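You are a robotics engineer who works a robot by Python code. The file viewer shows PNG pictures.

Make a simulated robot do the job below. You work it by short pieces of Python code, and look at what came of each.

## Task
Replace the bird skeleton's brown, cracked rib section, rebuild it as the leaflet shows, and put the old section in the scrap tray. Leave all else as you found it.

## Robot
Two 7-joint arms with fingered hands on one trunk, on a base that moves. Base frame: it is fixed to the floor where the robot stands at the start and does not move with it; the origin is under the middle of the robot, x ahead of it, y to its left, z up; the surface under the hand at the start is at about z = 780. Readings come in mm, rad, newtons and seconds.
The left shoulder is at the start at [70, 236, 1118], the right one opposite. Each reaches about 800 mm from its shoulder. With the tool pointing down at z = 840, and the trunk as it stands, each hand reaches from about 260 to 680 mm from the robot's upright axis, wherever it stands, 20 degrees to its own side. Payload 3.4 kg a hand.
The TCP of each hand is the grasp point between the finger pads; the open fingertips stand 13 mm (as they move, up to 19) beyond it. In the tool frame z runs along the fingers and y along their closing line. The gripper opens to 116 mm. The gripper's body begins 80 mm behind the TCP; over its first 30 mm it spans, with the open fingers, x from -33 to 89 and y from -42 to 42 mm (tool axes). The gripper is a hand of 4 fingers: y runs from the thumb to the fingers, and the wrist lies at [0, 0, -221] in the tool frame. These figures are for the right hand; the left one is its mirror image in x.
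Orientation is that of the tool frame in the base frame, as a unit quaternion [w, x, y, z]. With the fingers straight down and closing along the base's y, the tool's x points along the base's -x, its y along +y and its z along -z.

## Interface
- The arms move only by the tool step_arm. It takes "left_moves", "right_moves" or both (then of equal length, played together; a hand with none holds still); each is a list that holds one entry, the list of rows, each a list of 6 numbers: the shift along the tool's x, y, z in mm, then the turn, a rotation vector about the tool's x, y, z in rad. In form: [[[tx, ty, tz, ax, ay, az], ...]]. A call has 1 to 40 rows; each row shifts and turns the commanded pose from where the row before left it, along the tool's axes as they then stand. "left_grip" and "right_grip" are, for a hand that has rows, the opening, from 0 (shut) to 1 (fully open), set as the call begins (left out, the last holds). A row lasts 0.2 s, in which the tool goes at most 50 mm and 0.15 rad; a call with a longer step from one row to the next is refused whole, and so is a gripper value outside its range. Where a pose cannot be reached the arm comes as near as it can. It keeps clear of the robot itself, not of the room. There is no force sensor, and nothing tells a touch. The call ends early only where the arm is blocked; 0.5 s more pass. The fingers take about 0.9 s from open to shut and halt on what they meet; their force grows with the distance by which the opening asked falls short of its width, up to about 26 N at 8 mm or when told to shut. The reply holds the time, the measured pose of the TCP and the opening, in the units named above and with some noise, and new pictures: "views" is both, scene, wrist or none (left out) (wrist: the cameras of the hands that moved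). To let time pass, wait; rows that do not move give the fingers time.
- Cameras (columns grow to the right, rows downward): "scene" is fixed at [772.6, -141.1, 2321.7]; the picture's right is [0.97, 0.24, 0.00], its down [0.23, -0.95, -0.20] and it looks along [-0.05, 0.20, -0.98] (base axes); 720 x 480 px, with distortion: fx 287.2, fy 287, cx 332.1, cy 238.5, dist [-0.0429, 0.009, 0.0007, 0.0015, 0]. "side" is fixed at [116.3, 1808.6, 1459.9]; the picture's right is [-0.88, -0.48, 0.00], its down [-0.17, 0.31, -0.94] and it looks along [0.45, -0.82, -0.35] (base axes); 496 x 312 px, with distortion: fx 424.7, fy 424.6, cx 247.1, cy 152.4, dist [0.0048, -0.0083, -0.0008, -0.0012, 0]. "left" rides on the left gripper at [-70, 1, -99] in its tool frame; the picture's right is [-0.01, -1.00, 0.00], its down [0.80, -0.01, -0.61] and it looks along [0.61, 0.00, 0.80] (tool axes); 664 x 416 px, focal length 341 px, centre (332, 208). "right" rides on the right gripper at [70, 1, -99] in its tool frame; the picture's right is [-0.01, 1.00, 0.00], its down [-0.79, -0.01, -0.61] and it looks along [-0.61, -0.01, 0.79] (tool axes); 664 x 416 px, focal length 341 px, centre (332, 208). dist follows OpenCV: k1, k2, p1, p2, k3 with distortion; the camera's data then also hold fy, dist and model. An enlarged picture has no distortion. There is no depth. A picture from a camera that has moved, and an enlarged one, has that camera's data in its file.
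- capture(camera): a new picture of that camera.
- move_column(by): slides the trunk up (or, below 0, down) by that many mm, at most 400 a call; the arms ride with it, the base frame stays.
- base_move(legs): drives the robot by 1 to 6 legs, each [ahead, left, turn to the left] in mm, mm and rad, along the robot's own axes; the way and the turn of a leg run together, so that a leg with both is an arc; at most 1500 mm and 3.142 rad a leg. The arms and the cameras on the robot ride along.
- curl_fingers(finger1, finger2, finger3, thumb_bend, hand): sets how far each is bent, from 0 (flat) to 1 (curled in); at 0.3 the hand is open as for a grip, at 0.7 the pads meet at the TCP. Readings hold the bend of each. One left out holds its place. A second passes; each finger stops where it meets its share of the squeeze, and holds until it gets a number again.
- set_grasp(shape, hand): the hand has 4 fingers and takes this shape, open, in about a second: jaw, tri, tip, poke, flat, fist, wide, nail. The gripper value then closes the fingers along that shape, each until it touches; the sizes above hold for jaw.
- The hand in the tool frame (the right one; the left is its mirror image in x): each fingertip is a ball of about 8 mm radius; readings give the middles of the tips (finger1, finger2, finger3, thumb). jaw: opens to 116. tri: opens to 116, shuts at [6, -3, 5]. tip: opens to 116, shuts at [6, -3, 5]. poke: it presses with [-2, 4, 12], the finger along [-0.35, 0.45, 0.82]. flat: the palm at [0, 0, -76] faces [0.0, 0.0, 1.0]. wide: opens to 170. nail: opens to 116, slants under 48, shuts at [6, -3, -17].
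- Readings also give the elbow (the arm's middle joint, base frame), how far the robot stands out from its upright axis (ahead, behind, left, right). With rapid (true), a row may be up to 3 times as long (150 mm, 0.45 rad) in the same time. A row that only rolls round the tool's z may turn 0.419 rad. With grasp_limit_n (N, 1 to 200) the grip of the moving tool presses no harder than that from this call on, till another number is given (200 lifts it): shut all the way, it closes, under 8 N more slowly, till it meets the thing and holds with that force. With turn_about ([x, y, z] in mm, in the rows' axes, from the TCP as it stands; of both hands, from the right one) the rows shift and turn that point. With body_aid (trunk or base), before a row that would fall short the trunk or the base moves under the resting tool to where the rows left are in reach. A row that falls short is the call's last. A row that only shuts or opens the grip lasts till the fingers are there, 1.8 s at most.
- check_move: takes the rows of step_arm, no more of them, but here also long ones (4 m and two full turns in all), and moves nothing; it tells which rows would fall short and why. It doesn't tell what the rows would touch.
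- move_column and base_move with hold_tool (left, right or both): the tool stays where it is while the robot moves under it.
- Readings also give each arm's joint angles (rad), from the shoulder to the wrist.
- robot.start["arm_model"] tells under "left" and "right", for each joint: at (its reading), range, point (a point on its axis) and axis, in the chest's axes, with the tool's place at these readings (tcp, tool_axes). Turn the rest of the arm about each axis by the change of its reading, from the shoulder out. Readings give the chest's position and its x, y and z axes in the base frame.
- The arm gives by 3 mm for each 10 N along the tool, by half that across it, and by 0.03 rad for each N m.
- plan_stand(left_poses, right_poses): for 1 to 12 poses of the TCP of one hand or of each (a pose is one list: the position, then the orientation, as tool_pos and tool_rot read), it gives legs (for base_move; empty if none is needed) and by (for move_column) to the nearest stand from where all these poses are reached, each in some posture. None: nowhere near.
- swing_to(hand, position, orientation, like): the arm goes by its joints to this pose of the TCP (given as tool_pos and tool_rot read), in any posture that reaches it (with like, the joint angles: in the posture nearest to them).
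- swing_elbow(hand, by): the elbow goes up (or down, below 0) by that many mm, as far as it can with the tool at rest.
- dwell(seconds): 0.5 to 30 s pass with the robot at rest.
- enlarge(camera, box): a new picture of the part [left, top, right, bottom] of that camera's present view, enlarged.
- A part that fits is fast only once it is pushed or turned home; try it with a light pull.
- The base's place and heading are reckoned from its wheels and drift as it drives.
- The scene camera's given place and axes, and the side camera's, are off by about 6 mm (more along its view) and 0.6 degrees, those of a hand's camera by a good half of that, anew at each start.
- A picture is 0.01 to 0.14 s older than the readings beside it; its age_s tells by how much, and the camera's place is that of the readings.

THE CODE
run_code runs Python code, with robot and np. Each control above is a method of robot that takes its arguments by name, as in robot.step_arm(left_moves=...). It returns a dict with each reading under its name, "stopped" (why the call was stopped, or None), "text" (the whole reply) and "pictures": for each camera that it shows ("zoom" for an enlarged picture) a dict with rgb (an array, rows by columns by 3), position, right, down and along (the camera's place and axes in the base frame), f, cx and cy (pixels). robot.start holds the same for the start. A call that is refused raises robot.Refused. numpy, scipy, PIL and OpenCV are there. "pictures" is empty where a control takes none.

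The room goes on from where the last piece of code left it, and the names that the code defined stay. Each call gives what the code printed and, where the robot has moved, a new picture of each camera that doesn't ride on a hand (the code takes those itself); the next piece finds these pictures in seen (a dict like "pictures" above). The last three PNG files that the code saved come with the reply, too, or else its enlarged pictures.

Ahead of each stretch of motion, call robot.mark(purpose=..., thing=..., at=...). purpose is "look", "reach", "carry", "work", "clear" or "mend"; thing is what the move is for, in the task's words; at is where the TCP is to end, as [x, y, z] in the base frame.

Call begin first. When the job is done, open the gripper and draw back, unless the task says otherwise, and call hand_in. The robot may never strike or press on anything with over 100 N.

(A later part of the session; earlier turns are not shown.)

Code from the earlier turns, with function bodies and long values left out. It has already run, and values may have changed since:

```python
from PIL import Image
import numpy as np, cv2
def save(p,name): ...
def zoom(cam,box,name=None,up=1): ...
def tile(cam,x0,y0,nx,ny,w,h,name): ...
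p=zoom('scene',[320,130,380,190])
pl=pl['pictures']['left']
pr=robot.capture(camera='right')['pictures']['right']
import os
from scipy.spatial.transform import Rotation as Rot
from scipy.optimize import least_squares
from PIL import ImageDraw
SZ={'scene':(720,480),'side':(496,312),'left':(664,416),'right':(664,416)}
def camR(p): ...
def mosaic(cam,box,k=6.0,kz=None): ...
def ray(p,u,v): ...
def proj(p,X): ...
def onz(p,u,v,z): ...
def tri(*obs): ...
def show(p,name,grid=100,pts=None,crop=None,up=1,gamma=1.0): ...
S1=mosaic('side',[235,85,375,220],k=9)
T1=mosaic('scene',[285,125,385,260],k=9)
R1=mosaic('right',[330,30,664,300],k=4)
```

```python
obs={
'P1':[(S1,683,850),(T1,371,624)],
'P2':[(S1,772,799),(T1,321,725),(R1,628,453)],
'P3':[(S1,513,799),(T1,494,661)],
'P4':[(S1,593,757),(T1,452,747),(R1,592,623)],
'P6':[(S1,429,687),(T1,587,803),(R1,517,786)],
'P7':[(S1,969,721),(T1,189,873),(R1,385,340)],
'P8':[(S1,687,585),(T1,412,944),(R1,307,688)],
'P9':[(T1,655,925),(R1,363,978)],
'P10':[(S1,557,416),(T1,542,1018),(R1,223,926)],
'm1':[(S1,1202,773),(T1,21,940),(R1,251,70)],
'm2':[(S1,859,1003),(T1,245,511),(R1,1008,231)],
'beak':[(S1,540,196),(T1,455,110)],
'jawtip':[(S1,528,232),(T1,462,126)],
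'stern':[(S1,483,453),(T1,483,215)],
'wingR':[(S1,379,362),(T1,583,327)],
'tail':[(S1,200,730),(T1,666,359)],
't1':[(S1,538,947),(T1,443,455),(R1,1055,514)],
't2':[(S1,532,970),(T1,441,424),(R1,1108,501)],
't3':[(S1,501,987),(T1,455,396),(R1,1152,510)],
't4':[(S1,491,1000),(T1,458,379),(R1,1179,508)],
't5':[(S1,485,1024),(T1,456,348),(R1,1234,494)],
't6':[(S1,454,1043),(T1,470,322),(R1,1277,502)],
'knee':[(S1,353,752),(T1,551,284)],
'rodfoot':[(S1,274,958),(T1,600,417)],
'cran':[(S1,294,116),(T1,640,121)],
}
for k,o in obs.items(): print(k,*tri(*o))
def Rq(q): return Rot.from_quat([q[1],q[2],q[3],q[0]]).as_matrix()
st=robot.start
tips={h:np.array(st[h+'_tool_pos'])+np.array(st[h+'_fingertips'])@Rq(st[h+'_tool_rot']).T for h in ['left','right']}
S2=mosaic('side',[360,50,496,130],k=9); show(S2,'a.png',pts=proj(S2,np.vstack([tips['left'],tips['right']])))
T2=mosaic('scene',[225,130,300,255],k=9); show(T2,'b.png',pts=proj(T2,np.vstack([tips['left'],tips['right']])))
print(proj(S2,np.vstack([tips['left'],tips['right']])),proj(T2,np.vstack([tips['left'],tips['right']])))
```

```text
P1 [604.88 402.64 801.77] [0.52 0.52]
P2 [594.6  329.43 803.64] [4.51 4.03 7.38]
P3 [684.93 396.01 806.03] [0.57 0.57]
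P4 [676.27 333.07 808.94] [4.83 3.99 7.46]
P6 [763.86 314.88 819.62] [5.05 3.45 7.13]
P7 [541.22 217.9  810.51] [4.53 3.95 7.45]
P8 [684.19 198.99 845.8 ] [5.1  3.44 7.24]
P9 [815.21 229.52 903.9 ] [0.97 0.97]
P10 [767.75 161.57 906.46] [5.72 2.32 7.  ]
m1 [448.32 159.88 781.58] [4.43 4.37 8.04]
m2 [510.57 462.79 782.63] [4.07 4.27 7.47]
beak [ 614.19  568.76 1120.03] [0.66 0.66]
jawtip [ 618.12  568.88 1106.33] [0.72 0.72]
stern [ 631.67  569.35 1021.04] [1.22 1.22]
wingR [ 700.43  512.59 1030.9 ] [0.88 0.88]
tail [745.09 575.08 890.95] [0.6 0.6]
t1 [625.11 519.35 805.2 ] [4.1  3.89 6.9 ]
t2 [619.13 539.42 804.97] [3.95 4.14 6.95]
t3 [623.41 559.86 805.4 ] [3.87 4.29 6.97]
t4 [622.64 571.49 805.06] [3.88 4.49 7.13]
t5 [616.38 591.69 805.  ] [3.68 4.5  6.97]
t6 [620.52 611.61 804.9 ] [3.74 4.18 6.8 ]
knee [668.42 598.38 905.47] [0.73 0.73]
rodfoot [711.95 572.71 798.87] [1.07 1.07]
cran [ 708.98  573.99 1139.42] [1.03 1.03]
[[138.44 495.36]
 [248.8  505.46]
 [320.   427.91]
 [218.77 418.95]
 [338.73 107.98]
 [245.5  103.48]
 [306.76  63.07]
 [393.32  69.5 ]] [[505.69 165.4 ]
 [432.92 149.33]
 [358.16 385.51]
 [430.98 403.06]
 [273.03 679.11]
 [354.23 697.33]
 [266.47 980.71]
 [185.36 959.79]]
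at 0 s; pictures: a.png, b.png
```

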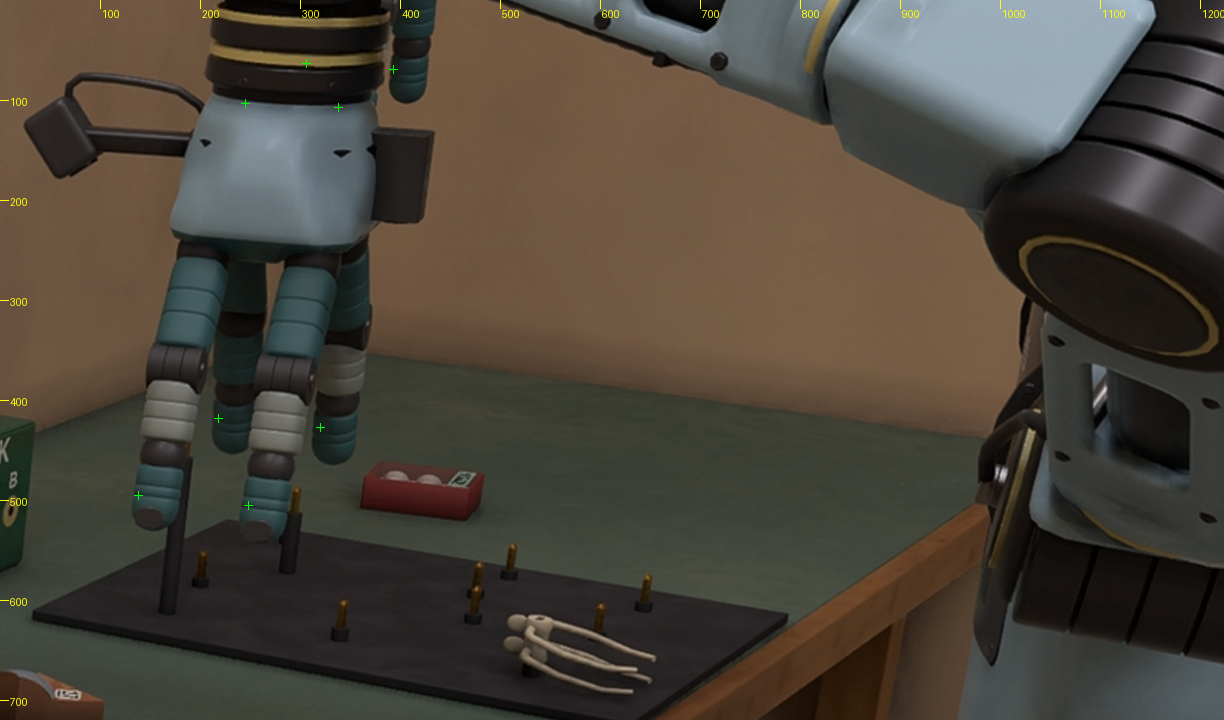

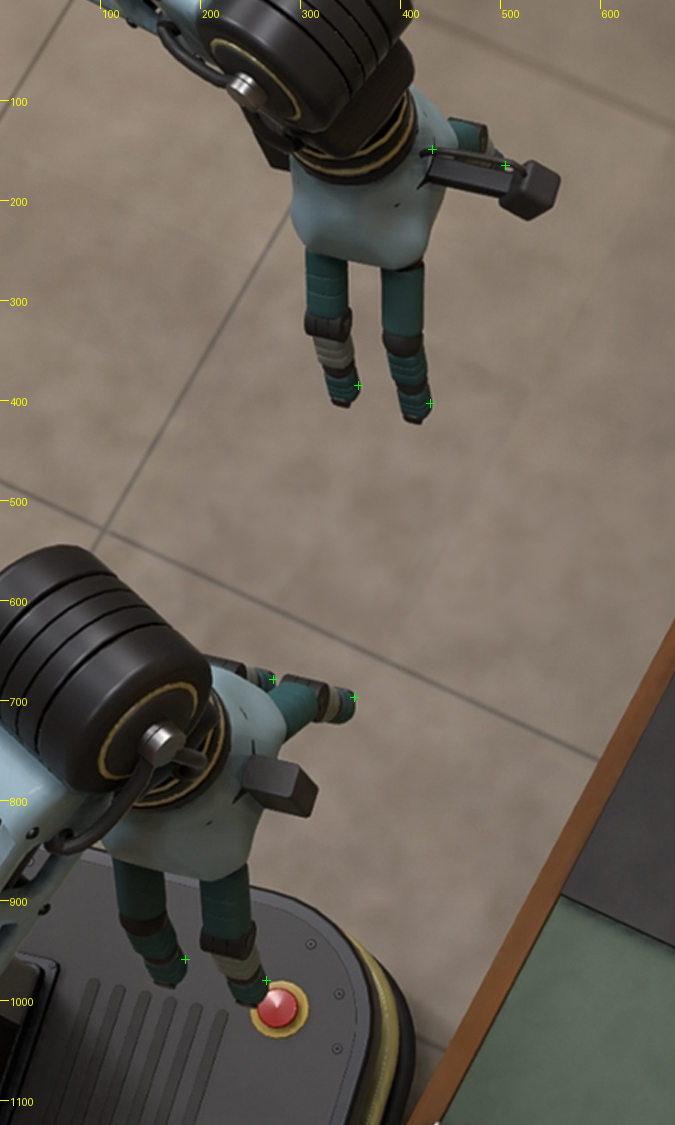

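```python
known=[(S2,157,507,tips['left'][0]),(S2,265,519,tips['left'][1]),(S2,335,441,tips['left'][2]),(S2,233,431,tips['left'][3]),(S2,408,83,tips['right'][3]),
(T2,342,389,tips['left'][2]),(T2,414,405,tips['left'][3]),(T2,338,705,tips['right'][1]),(T2,249,988,tips['right'][2]),(T2,169,968,tips['right'][3])]
def corr(p,c):
    q=dict(p); R=Rot.from_rotvec(c[3:]).as_matrix()
    q['position']=p['position']+c[:3]
    for k in ['right','down','along']: q[k]=R@p[k]
    return q
names=list(obs); X0=np.array([tri(*obs[k])[0] for k in names])
ci={'side':0,'scene':1,'right':2}
def res(x):
    C=x[:18].reshape(3,6); X=x[18:].reshape(-1,3); r=[]
    for k,Xk in zip(names,X):
        for p,u,v in obs[k]: r+=list((proj(corr(p,C[ci[p['cam']]]),Xk)-[u,v])/1.5)
    for p,u,v,Xk in known: r+=list((proj(corr(p,C[ci[p['cam']]]),Xk)-[u,v])/3)
    r+=list(C[0,:3]/5)+list(C[1,:3]/5)+list(C[2,:3]/2.5)+list(C[0,3:]/.008)+list(C[1,3:]/.008)+list(C[2,3:]/.006)
    # rod upright, mat level
    r+=[(X[names.index('m1'),2]-X[names.index('m2'),2])/.5,(X[names.index('P9'),2]-X[names.index('P10'),2])/.7]
    return np.array(r)
sol=least_squares(res,np.r_[np.zeros(18),X0.ravel()],x_scale='jac')
CC=sol.x[:18].reshape(3,6); print(CC[:,:3],np.degrees(CC[:,3:]),sol.cost)
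PT=dict(zip(names,sol.x[18:].reshape(-1,3)))
for k in PT: print(k,PT[k])
FC={'side':CC[0],'scene':CC[1]}
def fmos(cam,box,k=9): return corr(mosaic(cam,box,k),FC[cam])
S3=fmos('side',[248,90,304,160],k=18); show(S3,'a.png')
T3=fmos('scene',[328,130,370,178],k=24); show(T3,'b.png')
L1=fmos('side',[130,140,250,240],k=12); show(L1,'c.png')
```

```text
[[-0.2  -0.98  0.15]
 [ 1.94  2.32 -1.51]
 [-4.4   4.16  0.89]] [[-0.1  -0.29  0.2 ]
 [ 0.07 -0.15 -0.15]
 [ 0.08 -0.16  0.01]] 46.96423696818338
P1 [612.69 404.49 807.88]
P2 [598.79 333.35 807.17]
P3 [692.64 397.76 812.4 ]
P4 [680.6  337.08 812.37]
P6 [768.3  319.   823.08]
P7 [545.46 221.89 814.06]
P8 [688.73 203.06 848.92]
P9 [818.38 234.36 904.98]
P10 [773.14 165.66 907.57]
m1 [452.76 164.11 786.23]
m2 [514.58 466.59 786.4 ]
beak [ 620.96  569.04 1124.93]
jawtip [ 624.94  569.2  1111.27]
stern [ 638.9   569.99 1026.18]
wingR [ 707.49  513.26 1036.44]
tail [752.45 575.82 896.72]
t1 [628.87 523.31 809.02]
t2 [622.93 543.33 808.78]
t3 [627.21 563.81 809.24]
t4 [626.47 575.32 808.85]
t5 [620.17 595.45 808.82]
t6 [624.16 615.55 808.85]
knee [675.78 599.11 910.88]
rodfoot [719.78 573.78 804.79]
cran [ 715.81  574.01 1144.7 ]
at 0 s; pictures: a.png, b.png, c.png
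```

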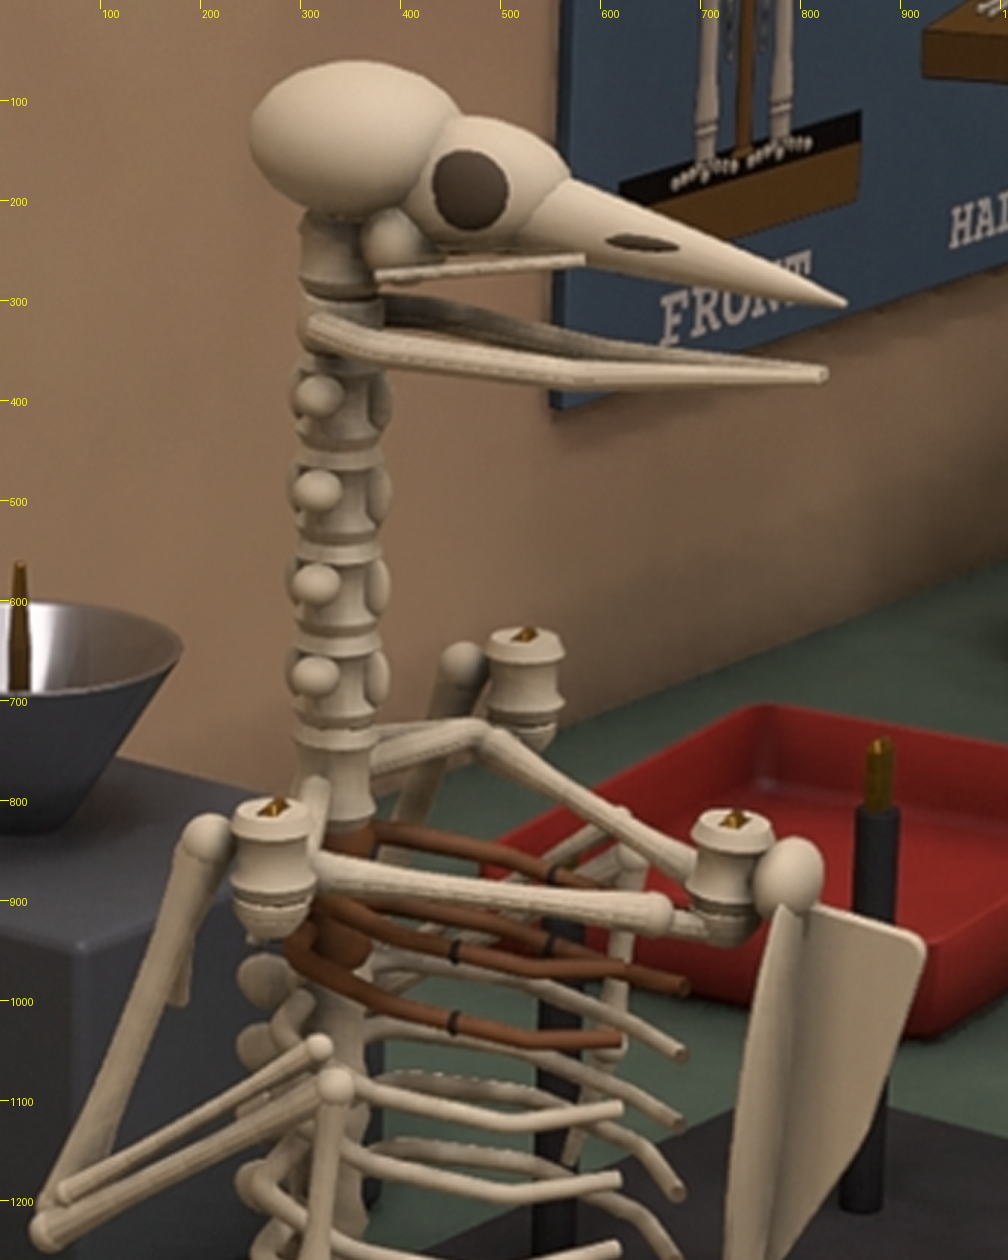

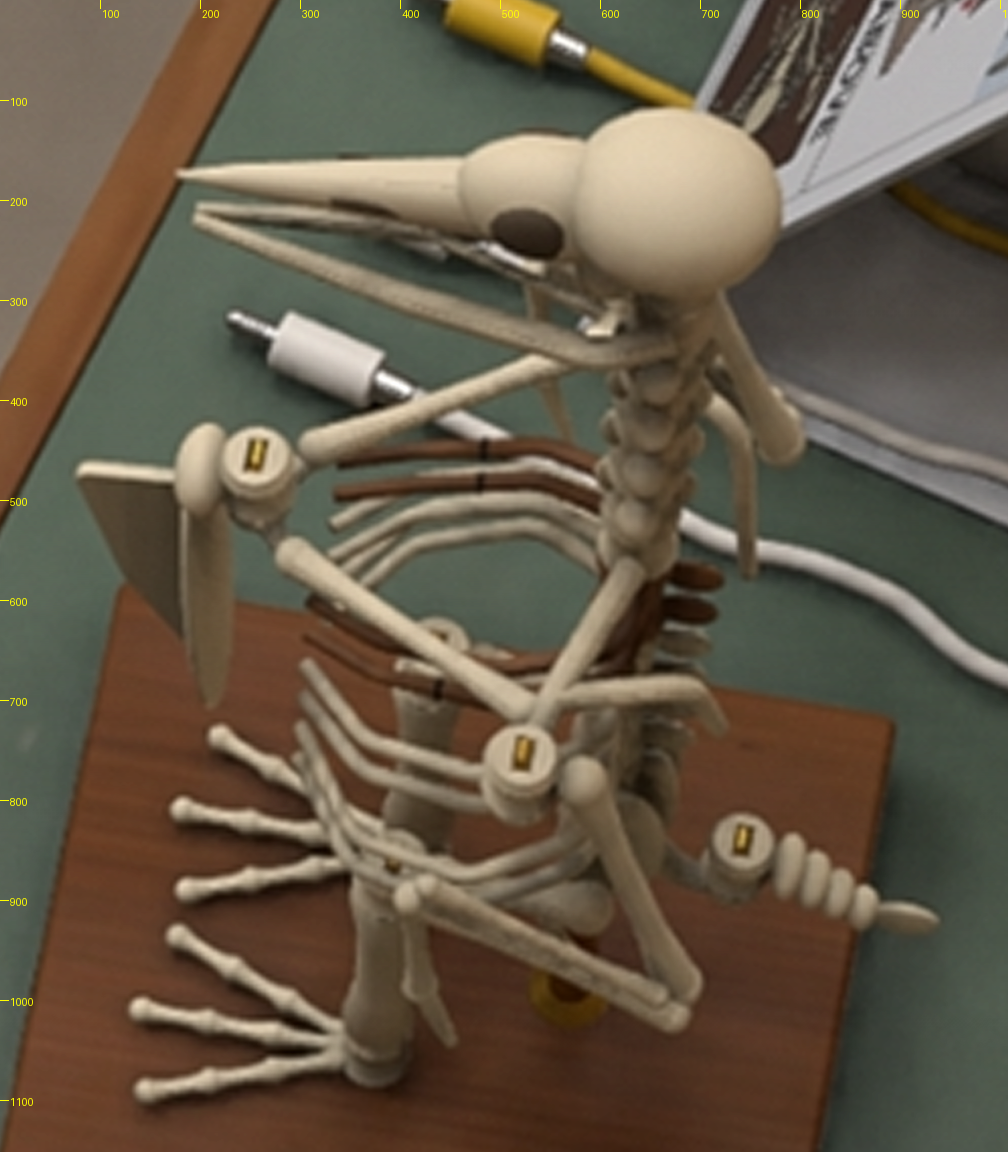

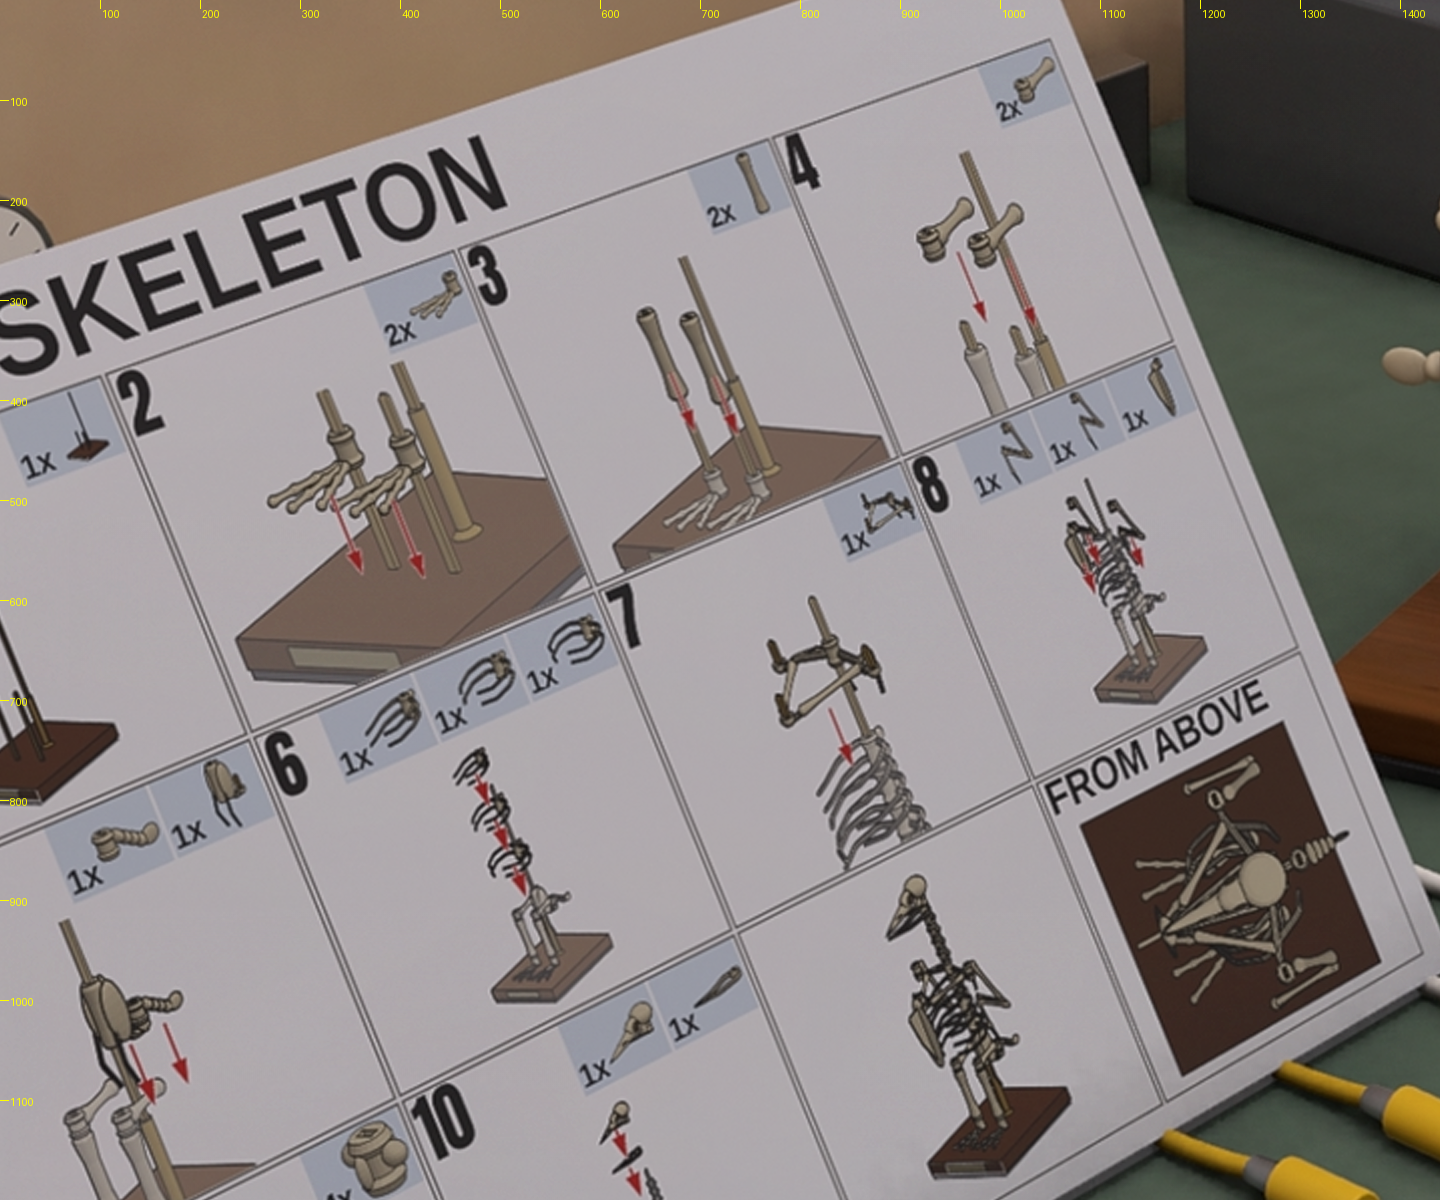

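```python
def onaxis(p,u,v,xy):
    o,d=ray(p,u,v); t=((np.array(xy)-o[:2])@d[:2])/(d[:2]@d[:2]); return o+t*d
for n,u,v in [('crantop',355,60),('cranc',355,137),('skullbot',342,288),('v1top',341,353),('k1',318,395),('k2',318,490),('k3',317,584),('k4',316,677),('gtop',338,729),('gbot',337,822),('ribbot',333,975)]:
    print(n,onaxis(S3,u,v,(719,574)))
rs=[robot.capture(camera='left') for i in range(10)]
print(rs[0].keys()); print(np.array([r['pictures']['left']['position'] for r in rs]).std(0),np.array([r['pictures']['left']['along'] for r in rs]).std(0)*1000)
T4=fmos('scene',[100,40,480,480],k=3); show(T4,'a.png',gamma=.8)
S4=fmos('side',[80,100,496,312],k=3.4); show(S4,'b.png',gamma=.7)
```

```text
crantop [ 716.7   572.88 1159.62]
cranc [ 716.53  572.8  1145.37]
skullbot [ 718.35  573.68 1117.11]
v1top [ 718.38  573.69 1104.83]
k1 [ 722.1   575.52 1096.82]
k2 [ 721.91  575.43 1078.66]
k3 [ 721.89  575.42 1060.54]
k4 [ 721.87  575.41 1042.45]
gtop [ 718.07  573.54 1032.31]
gbot [ 718.03  573.53 1013.97]
ribbot [718.38 573.7  983.44]
dict_keys(['stopped', 'text', 'taken', 'pictures'])
[0. 0. 0.] [0. 0. 0.]
at 0 s; pictures: a.png, b.png
```

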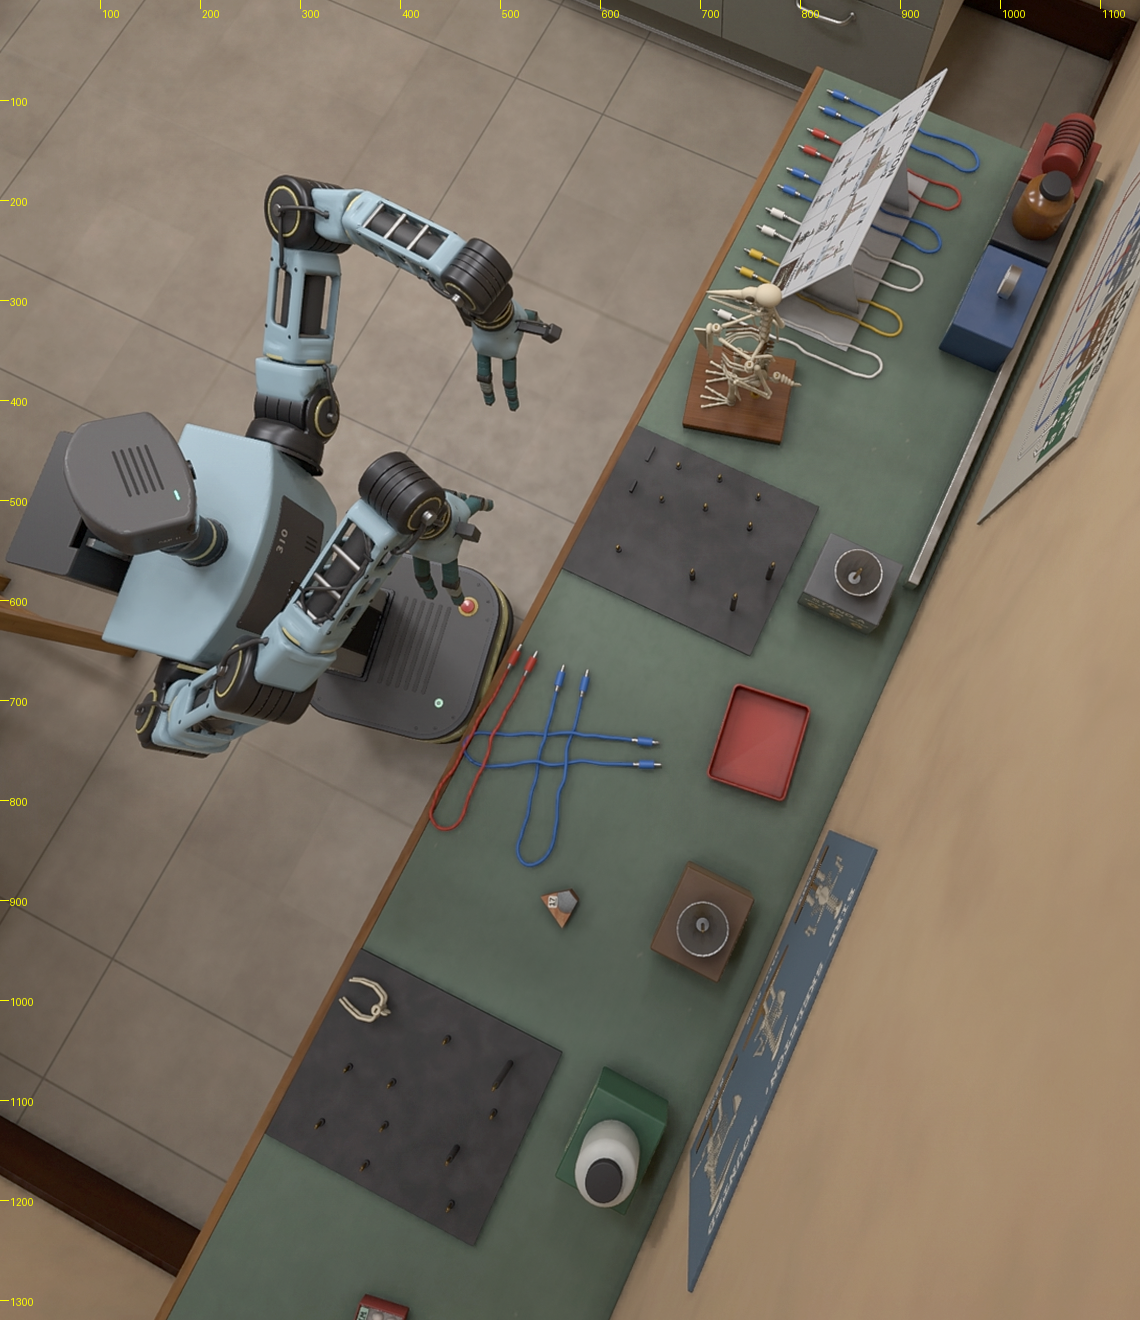

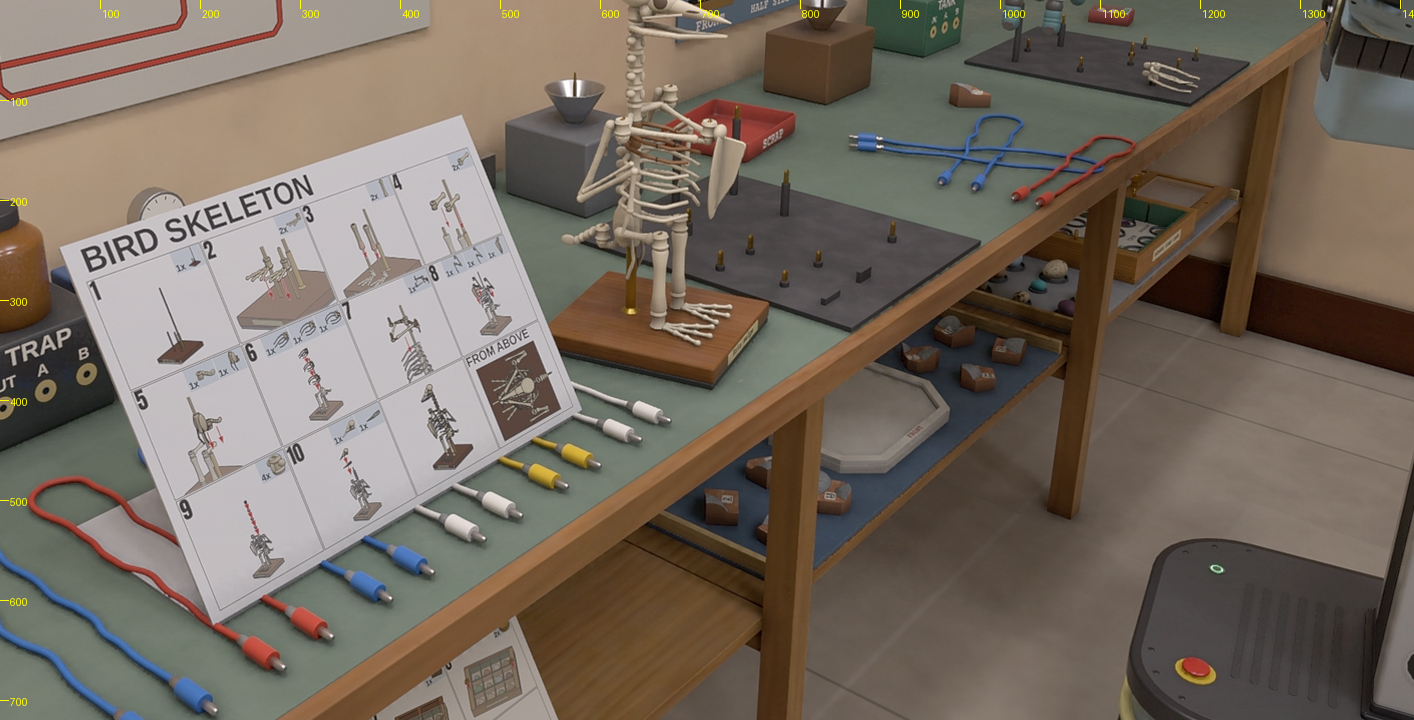

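```python
print('estop',tri((T4,467,606),(S4,1195,667)),'led',tri((T4,438,703),(S4,1217,569)))
for uv in [(498,625),(513,625),(470,735),(445,738)]: print(onz(T4,*uv,250),onz(T4,*uv,150))
print('edge',[onz(T4,*uv,780) for uv in [(816,68),(553,566),(155,1319)]])
print('leg',onz(S4,1072,518,0),onz(S4,1245,335,0))
print('leaflet',tri((T4,851,265),(S4,462,116)),tri((T4,947,69),(S4,61,247)),onz(S4,582,412,785))
print('tray',[onz(T4,*uv,808) for uv in [(736,685),(810,708),(784,800),(708,775)]])
print('spare',tri((T4,375,1010),(S4,1155,64)))
print('mat2',[onz(T4,*uv,786) for uv in [(362,948),(562,1052),(476,1245),(266,1133)]])
print('P5',onz(corr(T1,FC['scene']),612,716,812.4))
print('wall?',onz(T4,610,1319,780),onz(T4,910,600,780))
AM=robot.start['arm_model']
def fk(h,q):
    m=AM[h]; T=np.eye(4); pts=[]
    for i in range(7):
        a=np.array(m['axis'][i]); a/=np.linalg.norm(a); p=np.array(m['point'][i])
        pts.append(T[:3,:3]@p+T[:3,3])
        R=Rot.from_rotvec(a*(q[i]-m['at'][i])).as_matrix(); M=np.eye(4); M[:3,:3]=R; M[:3,3]=p-R@p; T=T@M
    return T[:3,:3]@np.array(m['tcp'])+T[:3,3],T[:3,:3]@np.array(m['tool_axes']).T,np.array(pts)
for h in ['left','right']:
    p,R,pts=fk(h,AM[h]['at']); print(np.linalg.norm(pts[3]-pts[1]),np.linalg.norm(pts[5]-pts[3]),np.linalg.norm(p-pts[5]))
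```

```text
estop (array([142.39, 123.21, 252.17]), array([2.43, 2.43])) led (array([ 141.47, -119.44,  246.7 ]), array([1.9, 1.9]))
[226.19  95.84 250.  ] [199.7  107.17 150.  ]
[261.65 104.53 250.  ] [236.88 116.28 150.  ]
[ 236.66 -174.13  250.  ] [ 210.67 -175.84  150.  ]
[ 181.17 -194.94  250.  ] [ 152.5  -197.65  150.  ]
edge [array([ 678.03, 1330.34,  780.  ]), array([433.57, 165.45, 780.  ]), array([  159.26, -1139.41,   780.  ])]
leg [ 391.73 -550.16    0.  ] [  190.52 -1483.19     0.  ]
leaflet (array([ 829.1 ,  719.78, 1044.57]), array([1.27, 1.27])) (array([ 915.41, 1128.88, 1046.02]), array([0.28, 0.28])) [680.9 754.6 785. ]
tray [array([809.67,  29.39, 808.  ]), array([944.36,  21.02, 808.  ]), array([ 934.22, -142.41,  808.  ]), array([ 798.25, -132.6 ,  808.  ])]
spare (array([ 366.16, -619.84,  823.07]), array([2.36, 2.36]))
mat2 [array([ 302.46, -545.71,  786.  ]), array([ 670.63, -620.86,  786.  ]), array([ 614.29, -921.61,  786.  ]), array([ 240.69, -848.87,  786.  ])]
P5 [770.44 380.39 812.4 ]
wall? [ 845.06 -972.86  780.  ] [1083.45  259.09  780.  ]
275.0000727272631 304.8894553768628 221.4016711770713
274.9890361450798 304.7879426749031 221.4029358432268
at 0 s; pictures: none, as the robot has not moved
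```

```python
TA=np.radians(-11.9); U=np.array([np.cos(TA),np.sin(TA),0]); V=np.array([-np.sin(TA),np.cos(TA),0]); Z=np.array([0,0,1.])
def Rz(a): return Rot.from_rotvec([0,0,a]).as_matrix()
def Ry(a): return Rot.from_rotvec([0,a,0]).as_matrix()
def Rx(a): return Rot.from_rotvec([a,0,0]).as_matrix()
D=np.radians
R0=np.diag([-1.,1,-1])
def ori(h,camaz,tilt):
    """camaz: azimuth (deg) from the TCP toward the hand camera; tilt>0 brings the camera overhead"""
    B=R0 if h=='left' else np.diag([1.,-1,-1])
    return Rz(D(camaz))@Ry(-D(tilt))@B
def ik(h,p,R,stand,lift,q0):
    m=AM[h]; lo,hi=np.array(m['range']).T
    Rb=Rz(stand[2]); pc=Rb.T@(p-np.array([stand[0],stand[1],0]))-np.array([4.6,0,1119.2+lift]); Rc=Rb.T@R
    def f(q):
        a,b,_=fk(h,q); return np.r_[(a-pc),200*Rot.from_matrix(b@Rc.T).as_rotvec(),0.3*(q-q0)]
    s=least_squares(f,np.clip(q0,lo+.06,hi-.06),bounds=(lo+.05,hi-.05))
    return s.x,np.linalg.norm(s.fun[:6])
ROD=np.array([718.5,573.8,0]); PT['P5']=np.array([770.4,380.4,812.4])
qL=np.array(AM['left']['at']); qR=np.array(AM['right']['at'])
qRm=qL*np.array([1,1,-1,1,-1,1,-1]); print(fk('right',qRm)[:2],fk('left',qL)[:2])
def test(h,stand,lift,q0,poses):
    q=q0
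    for n,p,R in poses:
        q,e=ik(h,np.array(p,float),R,stand,lift,q); print('  ',h,n,q,round(e,1))
def top(h): return [('skull',ROD+[-19,0,1180],ori(h,3,0)),('v4',ROD+[-19,0,1048],ori(h,3,14))]+[(k,PT[k]-19*U,ori(h,-12,0)) for k in ['P1','P2','P3','P5','P6','P7']]
ribs=[('ribup',ROD+[-27,0,1170],ori('right',183,-20)),('rib',ROD+[-27,0,1002],ori('right',183,-20))]
gird=[('g',ROD+[0,0,1028],ori('left',-87,40)),('gup',ROD+[0,0,1160],ori('left',-87,40))]
for v,hd,lift in [(500,0,60),(520,TA,60)]:
    s=100*U+v*V; s=(s[0],s[1],hd); print(v,s)
    test('left',s,lift,qL,top('left')+gird); test('right',s,lift,qRm+[0,0,0,0,0,0,-3],ribs); test('right',s,lift,qR,ribs)
s=100*U+640*V; s=(s[0],s[1],TA); print(s)
test('right',s,80,qRm,top('right')); test('right',s,80,qRm+[0,0,0,0,0,0,-3],ribs);test('left',s,80,qL,gird)
```

```text
(array([ 351.48, -295.  ,  161.91]), array([[-0.99, -0.08, -0.12],
       [-0.08, -0.44,  0.9 ],
       [-0.12,  0.9 ,  0.43]])) (array([364.3, 381.8,  18.5]), array([[-1.,  0.,  0.],
       [ 0.,  1.,  0.],
       [-0.,  0., -1.]]))
500 (np.float64(200.95299120849268), np.float64(468.63407401122623), 0)
   left skull [-1.08  2.52  1.57  1.54 -1.18  1.73 -0.54] 37.1
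   left v4 [-1.1   2.52  1.28  1.83 -1.44  1.37 -0.36] 5.1
   left P1 [-1.1   2.52  0.78  2.24 -1.64  0.55 -0.26] 161.3
   left P2 [-1.1   2.52  0.83  2.28 -1.66  0.5  -0.19] 210.1
   left P3 [-1.1   2.52  0.79  2.1  -1.55  0.53 -0.42] 181.3
   left P5 [-1.1   2.52  0.8   2.   -1.5   0.49 -0.53] 218.0
   left P6 [-1.1   2.52  0.86  2.03 -1.51  0.47 -0.47] 253.8
   left P7 [-1.1   2.52  0.92  2.38 -1.69  0.45 -0.05] 287.0
   left g [-1.1   2.33  0.99  1.63 -0.62  0.93 -2.68] 0.0
   left gup [-0.9   2.38  1.08  1.49 -0.53  1.19 -2.56] 0.0
   right ribup [-1.1   2.52  1.57  1.98  1.65 -1.11 -0.26] 134.5
   right rib [-1.1   2.52  1.19  2.11  1.44 -0.81 -0.12] 140.4
   right ribup [ 2.22 -0.14 -1.74  1.1   1.94 -1.51 -0.41] 0.0
   right rib [ 2.01 -0.12 -1.95  1.37  1.75 -1.2  -0.18] 0.0
520 (np.float64(205.07707491642526), np.float64(488.2042537132618), np.float64(-0.20769418098732523))
   left skull [-0.67  2.52  1.03  1.54 -0.88  1.66 -0.56] 0.0
   left v4 [-0.74  2.38  0.89  2.02 -1.3   1.24 -0.26] 0.0
   left P1 [-1.1   2.52  0.73  2.2  -1.63  0.6  -0.11] 120.3
   left P2 [-1.1   2.52  0.79  2.23 -1.64  0.54 -0.06] 169.5
   left P3 [-1.1   2.52  0.73  2.05 -1.51  0.58 -0.31] 131.7
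   left P5 [-1.1   2.52  0.73  1.92 -1.43  0.54 -0.45] 161.4
   left P6 [-1.1   2.52  0.79  1.94 -1.45  0.52 -0.39] 197.0
   left P7 [-1.1   2.52  0.88  2.31 -1.66  0.47  0.07] 249.6
   left g [-1.1   1.93  1.08  1.88 -0.91  0.97 -2.45] 0.0
   left gup [-0.89  2.01  1.2   1.75 -0.79  1.24 -2.32] 0.0
   right ribup [-1.1   2.52  1.55  2.07  1.64 -0.91 -0.35] 175.4
   right rib [-1.1   2.52  1.21  2.18  1.42 -0.67 -0.22] 185.8
   right ribup [ 2.13 -0.35 -1.57  0.9   1.81 -1.55 -0.56] 2.0
   right rib [ 1.89 -0.31 -1.81  1.19  1.65 -1.26 -0.33] 0.0
(np.float64(229.82157716402082), np.float64(605.6253319254752), np.float64(-0.20769418098732523))
   right skull [-1.1   2.52  1.57  1.86 -1.16  1.28 -0.56] 122.2
   right v4 [-1.1   2.52  1.27  2.07 -1.51  0.95 -0.4 ] 100.9
   right P1 [-1.1   2.52  0.56  2.14 -1.64  0.61 -0.22] 63.9
   right P2 [-1.1   2.52  0.46  2.06 -1.58  0.62 -0.34] 27.5
   right P3 [-1.1   2.52  0.6   1.98 -1.48  0.58 -0.43] 89.7
   right P5 [-1.1   2.52  0.61  1.84 -1.37  0.55 -0.6 ] 121.8
   right P6 [-1.1   2.52  0.56  1.74 -1.27  0.59 -0.75] 94.6
   right P7 [-0.95  2.38  0.16  2.06 -1.53  0.55 -0.62] 0.0
   right ribup [-1.09  2.52  1.57  2.01  1.69 -1.19 -0.42] 90.0
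   right rib [-1.1   2.52  1.15  2.16  1.43 -0.83 -0.27] 99.5
   left g [-1.01  2.31  0.89  1.93 -0.85  0.61 -2.24] 0.0
   left gup [-0.8   2.31  1.03  1.83 -0.7   0.91 -2.17] 0.0
at 0 s; pictures: none, as the robot has not moved
```

```python
def rodr(a,t):
    K=np.array([[0,-a[2],a[1]],[a[2],0,-a[0]],[-a[1],a[0],0]]); return np.eye(3)+np.sin(t)*K+(1-np.cos(t))*K@K
AX={h:np.array(AM[h]['axis'])/np.linalg.norm(AM[h]['axis'],axis=1)[:,None] for h in AM}; PP={h:np.array(AM[h]['point']) for h in AM}
def fkj(h,q):
    m=AM[h]; R=np.eye(3); t=np.zeros(3); pts=[]; ax=[]
    for i in range(7):
        p=PP[h][i]; pts.append(R@p+t); ax.append(R@AX[h][i])
        Ri=rodr(AX[h][i],q[i]-m['at'][i]); t=R@(p-Ri@p)+t; R=R@Ri
    P=R@np.array(m['tcp'])+t; pts=np.array(pts); ax=np.array(ax)
    return P,R@np.array(m['tool_axes']).T,pts,np.vstack([np.cross(ax,P-pts).T,200*ax.T])
def ik2(h,p,R,stand,lift,q0,it=60,center=0.15):
    lo,hi=np.array(AM[h]['range']).T; mid=(lo+hi)/2; hw=(hi-lo)/2
    Rb=Rz(stand[2]); pc=Rb.T@(p-np.array([stand[0],stand[1],0]))-np.array([4.6,0,1119.2+lift]); Rc=Rb.T@R
    q=np.array(q0,float)
    for k in range(it):
        a,b,pts,J=fkj(h,q); e=np.r_[pc-a,200*Rot.from_matrix(Rc@b.T).as_rotvec()]
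        Ji=J.T@np.linalg.inv(J@J.T+25*np.eye(6)); g=-((q-mid)/hw)**3/hw
        dq=Ji@e+(center if k<it-8 else 0)*(np.eye(7)-Ji@J)@g*3
        dq*=min(1,0.3/max(1e-9,abs(dq).max())); q=np.clip(q+dq,lo+.02,hi-.02)
    a,b,pts,J=fkj(h,q); e=np.r_[pc-a,200*Rot.from_matrix(Rc@b.T).as_rotvec()]
    return q,np.linalg.norm(e),min((q-lo).min(),(hi-q).min()),Rb@(pts[3]+[4.6,0,1119.2+lift])+[stand[0],stand[1],0]
rng=np.random.default_rng(0)
def allik(h,p,R,stand,lift,n=16):
    lo,hi=np.array(AM[h]['range']).T; out=[]
    for i in range(n):
        q,e,m,el=ik2(h,p,R,stand,lift,rng.uniform(lo,hi))
        if e<1 and not any(abs(q-o[0]).max()<.4 for o in out): out.append((q,m,el))
    return sorted(out,key=lambda o:-o[1])
def test(h,stand,lift,poses,q0=None):
    if q0 is None:
        a=allik(h,poses[0][1],poses[0][2],stand,lift)
        for o in a: print('     opt',o[0],round(o[1],2),o[2])
        if not a: print('none'); return
        q0=a[0][0]
    q=q0
    for n,p,R in poses:
        q,e,m,el=ik2(h,np.array(p,float),R,stand,lift,q); print('  ',h,n,q,'err',round(e,1),'marg',round(m,2),'elbow',el.round())
for v,hd,lift in [(520,TA,80)]:
    s=100*U+v*V; s=(s[0],s[1],hd); print(v,s)
    test('left',s,lift,top('left')+gird); test('right',s,lift,ribs)
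s=100*U+640*V; s=(s[0],s[1],TA); print(s)
test('right',s,100,top('right')); test('right',s,100,ribs);test('left',s,100,gird)
```

```text
520 (np.float64(205.07707491642526), np.float64(488.2042537132618), np.float64(-0.20769418098732523))
     opt [ 2.08  0.74 -1.62  1.59 -1.18  1.85 -0.41] 0.16 [ 547.56  820.98 1307.63]
     opt [-0.62  2.53  0.92  1.59 -0.84  1.57 -0.59] 0.03 [ 501.61  805.05 1383.01]
   left skull [ 2.12  0.73 -1.68  1.59 -1.15  1.82 -0.42] err 0.0 marg 0.18 elbow [ 544.  821. 1314.]
   left v4 [ 1.82  0.91 -1.65  2.03 -1.62  1.56 -0.19] err 0.0 marg 0.45 elbow [ 546.  858. 1246.]
   left P1 [ 1.33  0.28 -1.83  1.65 -1.84  1.27 -0.13] err 0.0 marg 0.68 elbow [ 589.  697. 1127.]
   left P2 [ 1.3   0.03 -1.81  1.41 -1.81  1.29 -0.13] err 0.0 marg 0.43 elbow [ 576.  628. 1120.]
   left P3 [ 1.32  0.22 -1.77  1.33 -1.75  1.27 -0.41] err 0.0 marg 0.62 elbow [ 589.  679. 1128.]
   left P5 [ 1.29 -0.02 -1.68  0.75 -1.69  1.29 -0.77] err 0.0 marg 0.38 elbow [ 573.  615. 1120.]
   left P6 [ 1.27 -0.38 -1.62  0.15 -1.69  1.31 -0.98] err 31.0 marg 0.02 elbow [ 524.  529. 1126.]
   left P7 [ 2.94 -0.38 -1.6   0.05 -1.68  1.99 -2.98] err 915.1 marg 0.02 elbow [ 347.  566. 1438.]
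   left g [ 2.76 -0.38 -1.45  0.05 -1.52  1.99 -2.98] err 588.8 marg 0.02 elbow [ 382.  559. 1427.]
   left gup [ 2.34 -0.38 -1.46  0.05 -1.53  1.82 -2.98] err 358.3 marg 0.02 elbow [ 466.  541. 1372.]
     opt [ 2.13 -0.35 -1.64  0.94 -1.29  1.5   2.61] 0.05 [ 456.7   314.47 1330.27]
     opt [ 2.   -0.35 -1.45  0.94  1.61 -1.61 -0.52] 0.05 [ 469.69  312.27 1305.83]
   right ribup [ 2.13 -0.35 -1.63  0.94 -1.29  1.5   2.61] err 0.0 marg 0.05 elbow [ 457.  314. 1330.]
   right rib [ 1.71 -0.29 -1.68  1.19 -1.72  1.36  2.82] err 0.0 marg 0.11 elbow [ 495.  291. 1232.]
(np.float64(229.82157716402082), np.float64(605.6253319254752), np.float64(-0.20769418098732523))
     opt [ 2.06 -0.07 -1.66  1.04 -1.09  1.72 -0.71] 0.29 [ 496.53  353.93 1343.71]
     opt [ 1.96 -0.07 -1.51  1.04  1.89 -1.8   2.46] 0.21 [ 505.42  351.64 1324.34]
   right skull [ 2.06 -0.07 -1.66  1.04 -1.09  1.72 -0.71] err 0.0 marg 0.29 elbow [ 496.  354. 1344.]
   right v4 [ 1.84  0.12 -1.72  1.56 -1.52  1.36 -0.39] err 0.0 marg 0.52 elbow [ 511.  299. 1289.]
   right P1 [ 1.21  0.66 -1.77  1.84 -1.97  1.26 -0.29] err 0.0 marg 0.67 elbow [ 433.  171. 1132.]
   right P2 [ 1.09  0.89 -1.63  1.91 -2.01  1.28 -0.48] err 0.0 marg 0.6 elbow [ 379.  131. 1128.]
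   right P3 [ 1.26  0.5  -1.74  1.49 -1.83  1.25 -0.51] err 0.0 marg 0.76 elbow [ 465.  205. 1137.]
   right P5 [ 1.26  0.28 -1.69  1.   -1.72  1.25 -0.81] err 0.0 marg 0.68 elbow [ 493.  258. 1134.]
   right P6 [ 1.28  0.42 -1.67  1.04 -1.7   1.26 -0.91] err 0.0 marg 0.75 elbow [ 479.  223. 1142.]
   right P7 [ 0.8   1.28 -1.33  2.02 -2.    1.22 -0.78] err 0.0 marg 0.49 elbow [ 278.   93. 1150.]
     opt [ 1.98  0.15 -1.51  1.56  1.65 -1.56 -0.4 ] 0.45 [ 494.8   294.18 1330.24]
     opt [ 2.14  0.14 -1.68  1.56 -1.32  1.41  2.72] 0.28 [ 476.55  299.15 1365.72]
   right ribup [ 1.98  0.15 -1.51  1.56  1.65 -1.56 -0.4 ] err 0.0 marg 0.45 elbow [ 495.  294. 1330.]
   right rib [ 1.61  0.17 -1.64  1.71  1.26 -1.41 -0.26] err 0.0 marg 0.58 elbow [ 516.  282. 1228.]
     opt [ 1.31  0.94 -1.34  1.93 -1.44  0.99 -1.99] 0.59 [ 566.08  983.52 1179.48]
     opt [ 0.98  0.85 -0.94  1.93  1.53 -1.2   1.16] 0.59 [ 558.64  969.34 1123.66]
     opt [-1.06  2.32  0.89  1.93  2.26 -0.57  0.9 ] 0.09 [ 567.91  963.24 1303.78]
   left g [ 1.24  0.93 -1.26  1.93 -1.47  1.03 -1.99] err 0.0 marg 0.59 elbow [ 565.  982. 1170.]
   left gup [ 1.56  0.89 -1.22  1.86 -1.25  1.24 -1.9 ] err 0.0 marg 0.66 elbow [ 578.  971. 1229.]
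at 0 s; pictures: none, as the robot has not moved
```

```python
LOG=[]; ST=dict(robot.start)
def upd(r):
    global ST
    ST={**ST,**{k:v for k,v in r.items() if k not in('pictures',)}}; LOG.append(ST)
    if r.get('stopped'): print('STOPPED:',r['stopped'])
    return r
def leg_to(x,y,hd):
    x0,y0,h0=ST['robot x, y, heading']; th=hd-h0
    d=Rz(-h0-th/2)@np.array([x-x0,y-y0,0]); s=np.sinc(th/2/np.pi)
    return [float(d[0]/s),float(d[1]/s),float(th)]
W=100*U+690*V
robot.mark(purpose='reach',thing='skull',at=[700,573,1145])
r=upd(robot.move_column(by=100))
lg=leg_to(W[0],W[1],TA); print(lg,W)
r=upd(robot.base_move(legs=[lg])); print(r['text'])
```

```text
[175.035995502377, 674.9742116900109, -0.21069418098732523] [240.13 654.55   0.  ]
t: 6.2
left_tool_pos: [692.1, 951.3, 1234.2]
left_tool_rot: [0.0, 0.107, 0.994, 0.001]
left_finger_gap: 116.0
left_shape: jaw
left_bend: [0.3, 0.3, 0.3, 0.3]
left_fingertips: [[-19.2, 66.4, 5.5], [18.7, 65.8, 4.8], [18.8, -66.3, 4.5], [-18.6, -66.4, 5.1]]
left_joint angles: [0.086, 2.133, 0.311, 1.782, -0.92, 1.792, -1.218]
left_elbow: [430.0, 1086.7, 1374.5]
right_tool_pos: [661.0, 635.4, 1327.4]
right_tool_rot: [-0.001, 0.108, 0.994, 0.0]
right_finger_gap: 116.0
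right_shape: jaw
right_bend: [0.3, 0.3, 0.3, 0.3]
right_fingertips: [[19.0, 66.0, 4.7], [-18.3, 66.8, 5.4], [-18.6, -65.9, 5.1], [18.5, -65.5, 5.4]]
right_joint angles: [2.354, -0.194, -1.574, 0.728, 2.243, -2.009, -0.494]
right_elbow: [468.5, 449.0, 1402.5]
trunk travel left (down, up): [-725.0, 215.0]
robot x, y, heading: [246.0, 657.4, -0.215]
stands out: [464.0, 263.0, 538.0, 297.0]
chest position: [253.6, 654.8, 1217.6]
chest axes: [[0.9771, -0.2126, -0.0019], [0.2126, 0.9771, -0.0007], [0.002, 0.0003, 1.0]]
at 6 s; pictures: scene, side
```

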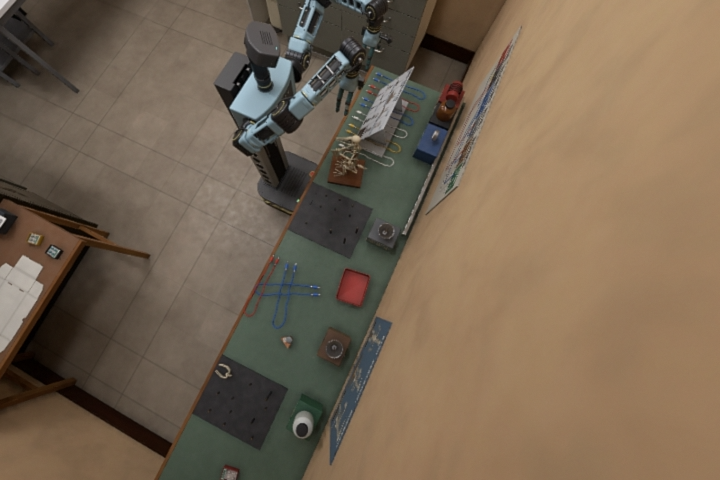

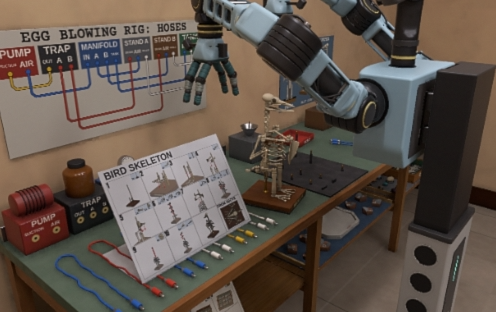

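```python
def hmos(h,box=None,k=2):
    p=mosaic(h,box or [0,0,664,416],k); p['tp']=np.array(ST[h+'_tool_pos']); p['tR']=Rq(ST[h+'_tool_rot']); p['t']=ST['t']; return p
A1=hmos('right',k=2.2); show(A1,'a.png',pts=proj(A1,np.array([PT[k] for k in ['P1','P2','P3','P4','P5','P6','P7','P8','beak','stern','wingR']])))
B1=hmos('left',k=2); show(B1,'b.png')
print(A1['position'],A1['tR'].T@(A1['position']-A1['tp']),(A1['tR'].T@camR(A1)).round(4).tolist())
```

```text
[ 593.5  653.1 1425.6] [ 69.92   2.77 -98.06] [[-0.0091, -0.7943, -0.6074], [1.0, -0.0071, -0.0057], [0.0002, -0.6075, 0.7943]]
at 6 s; pictures: a.png, b.png
```

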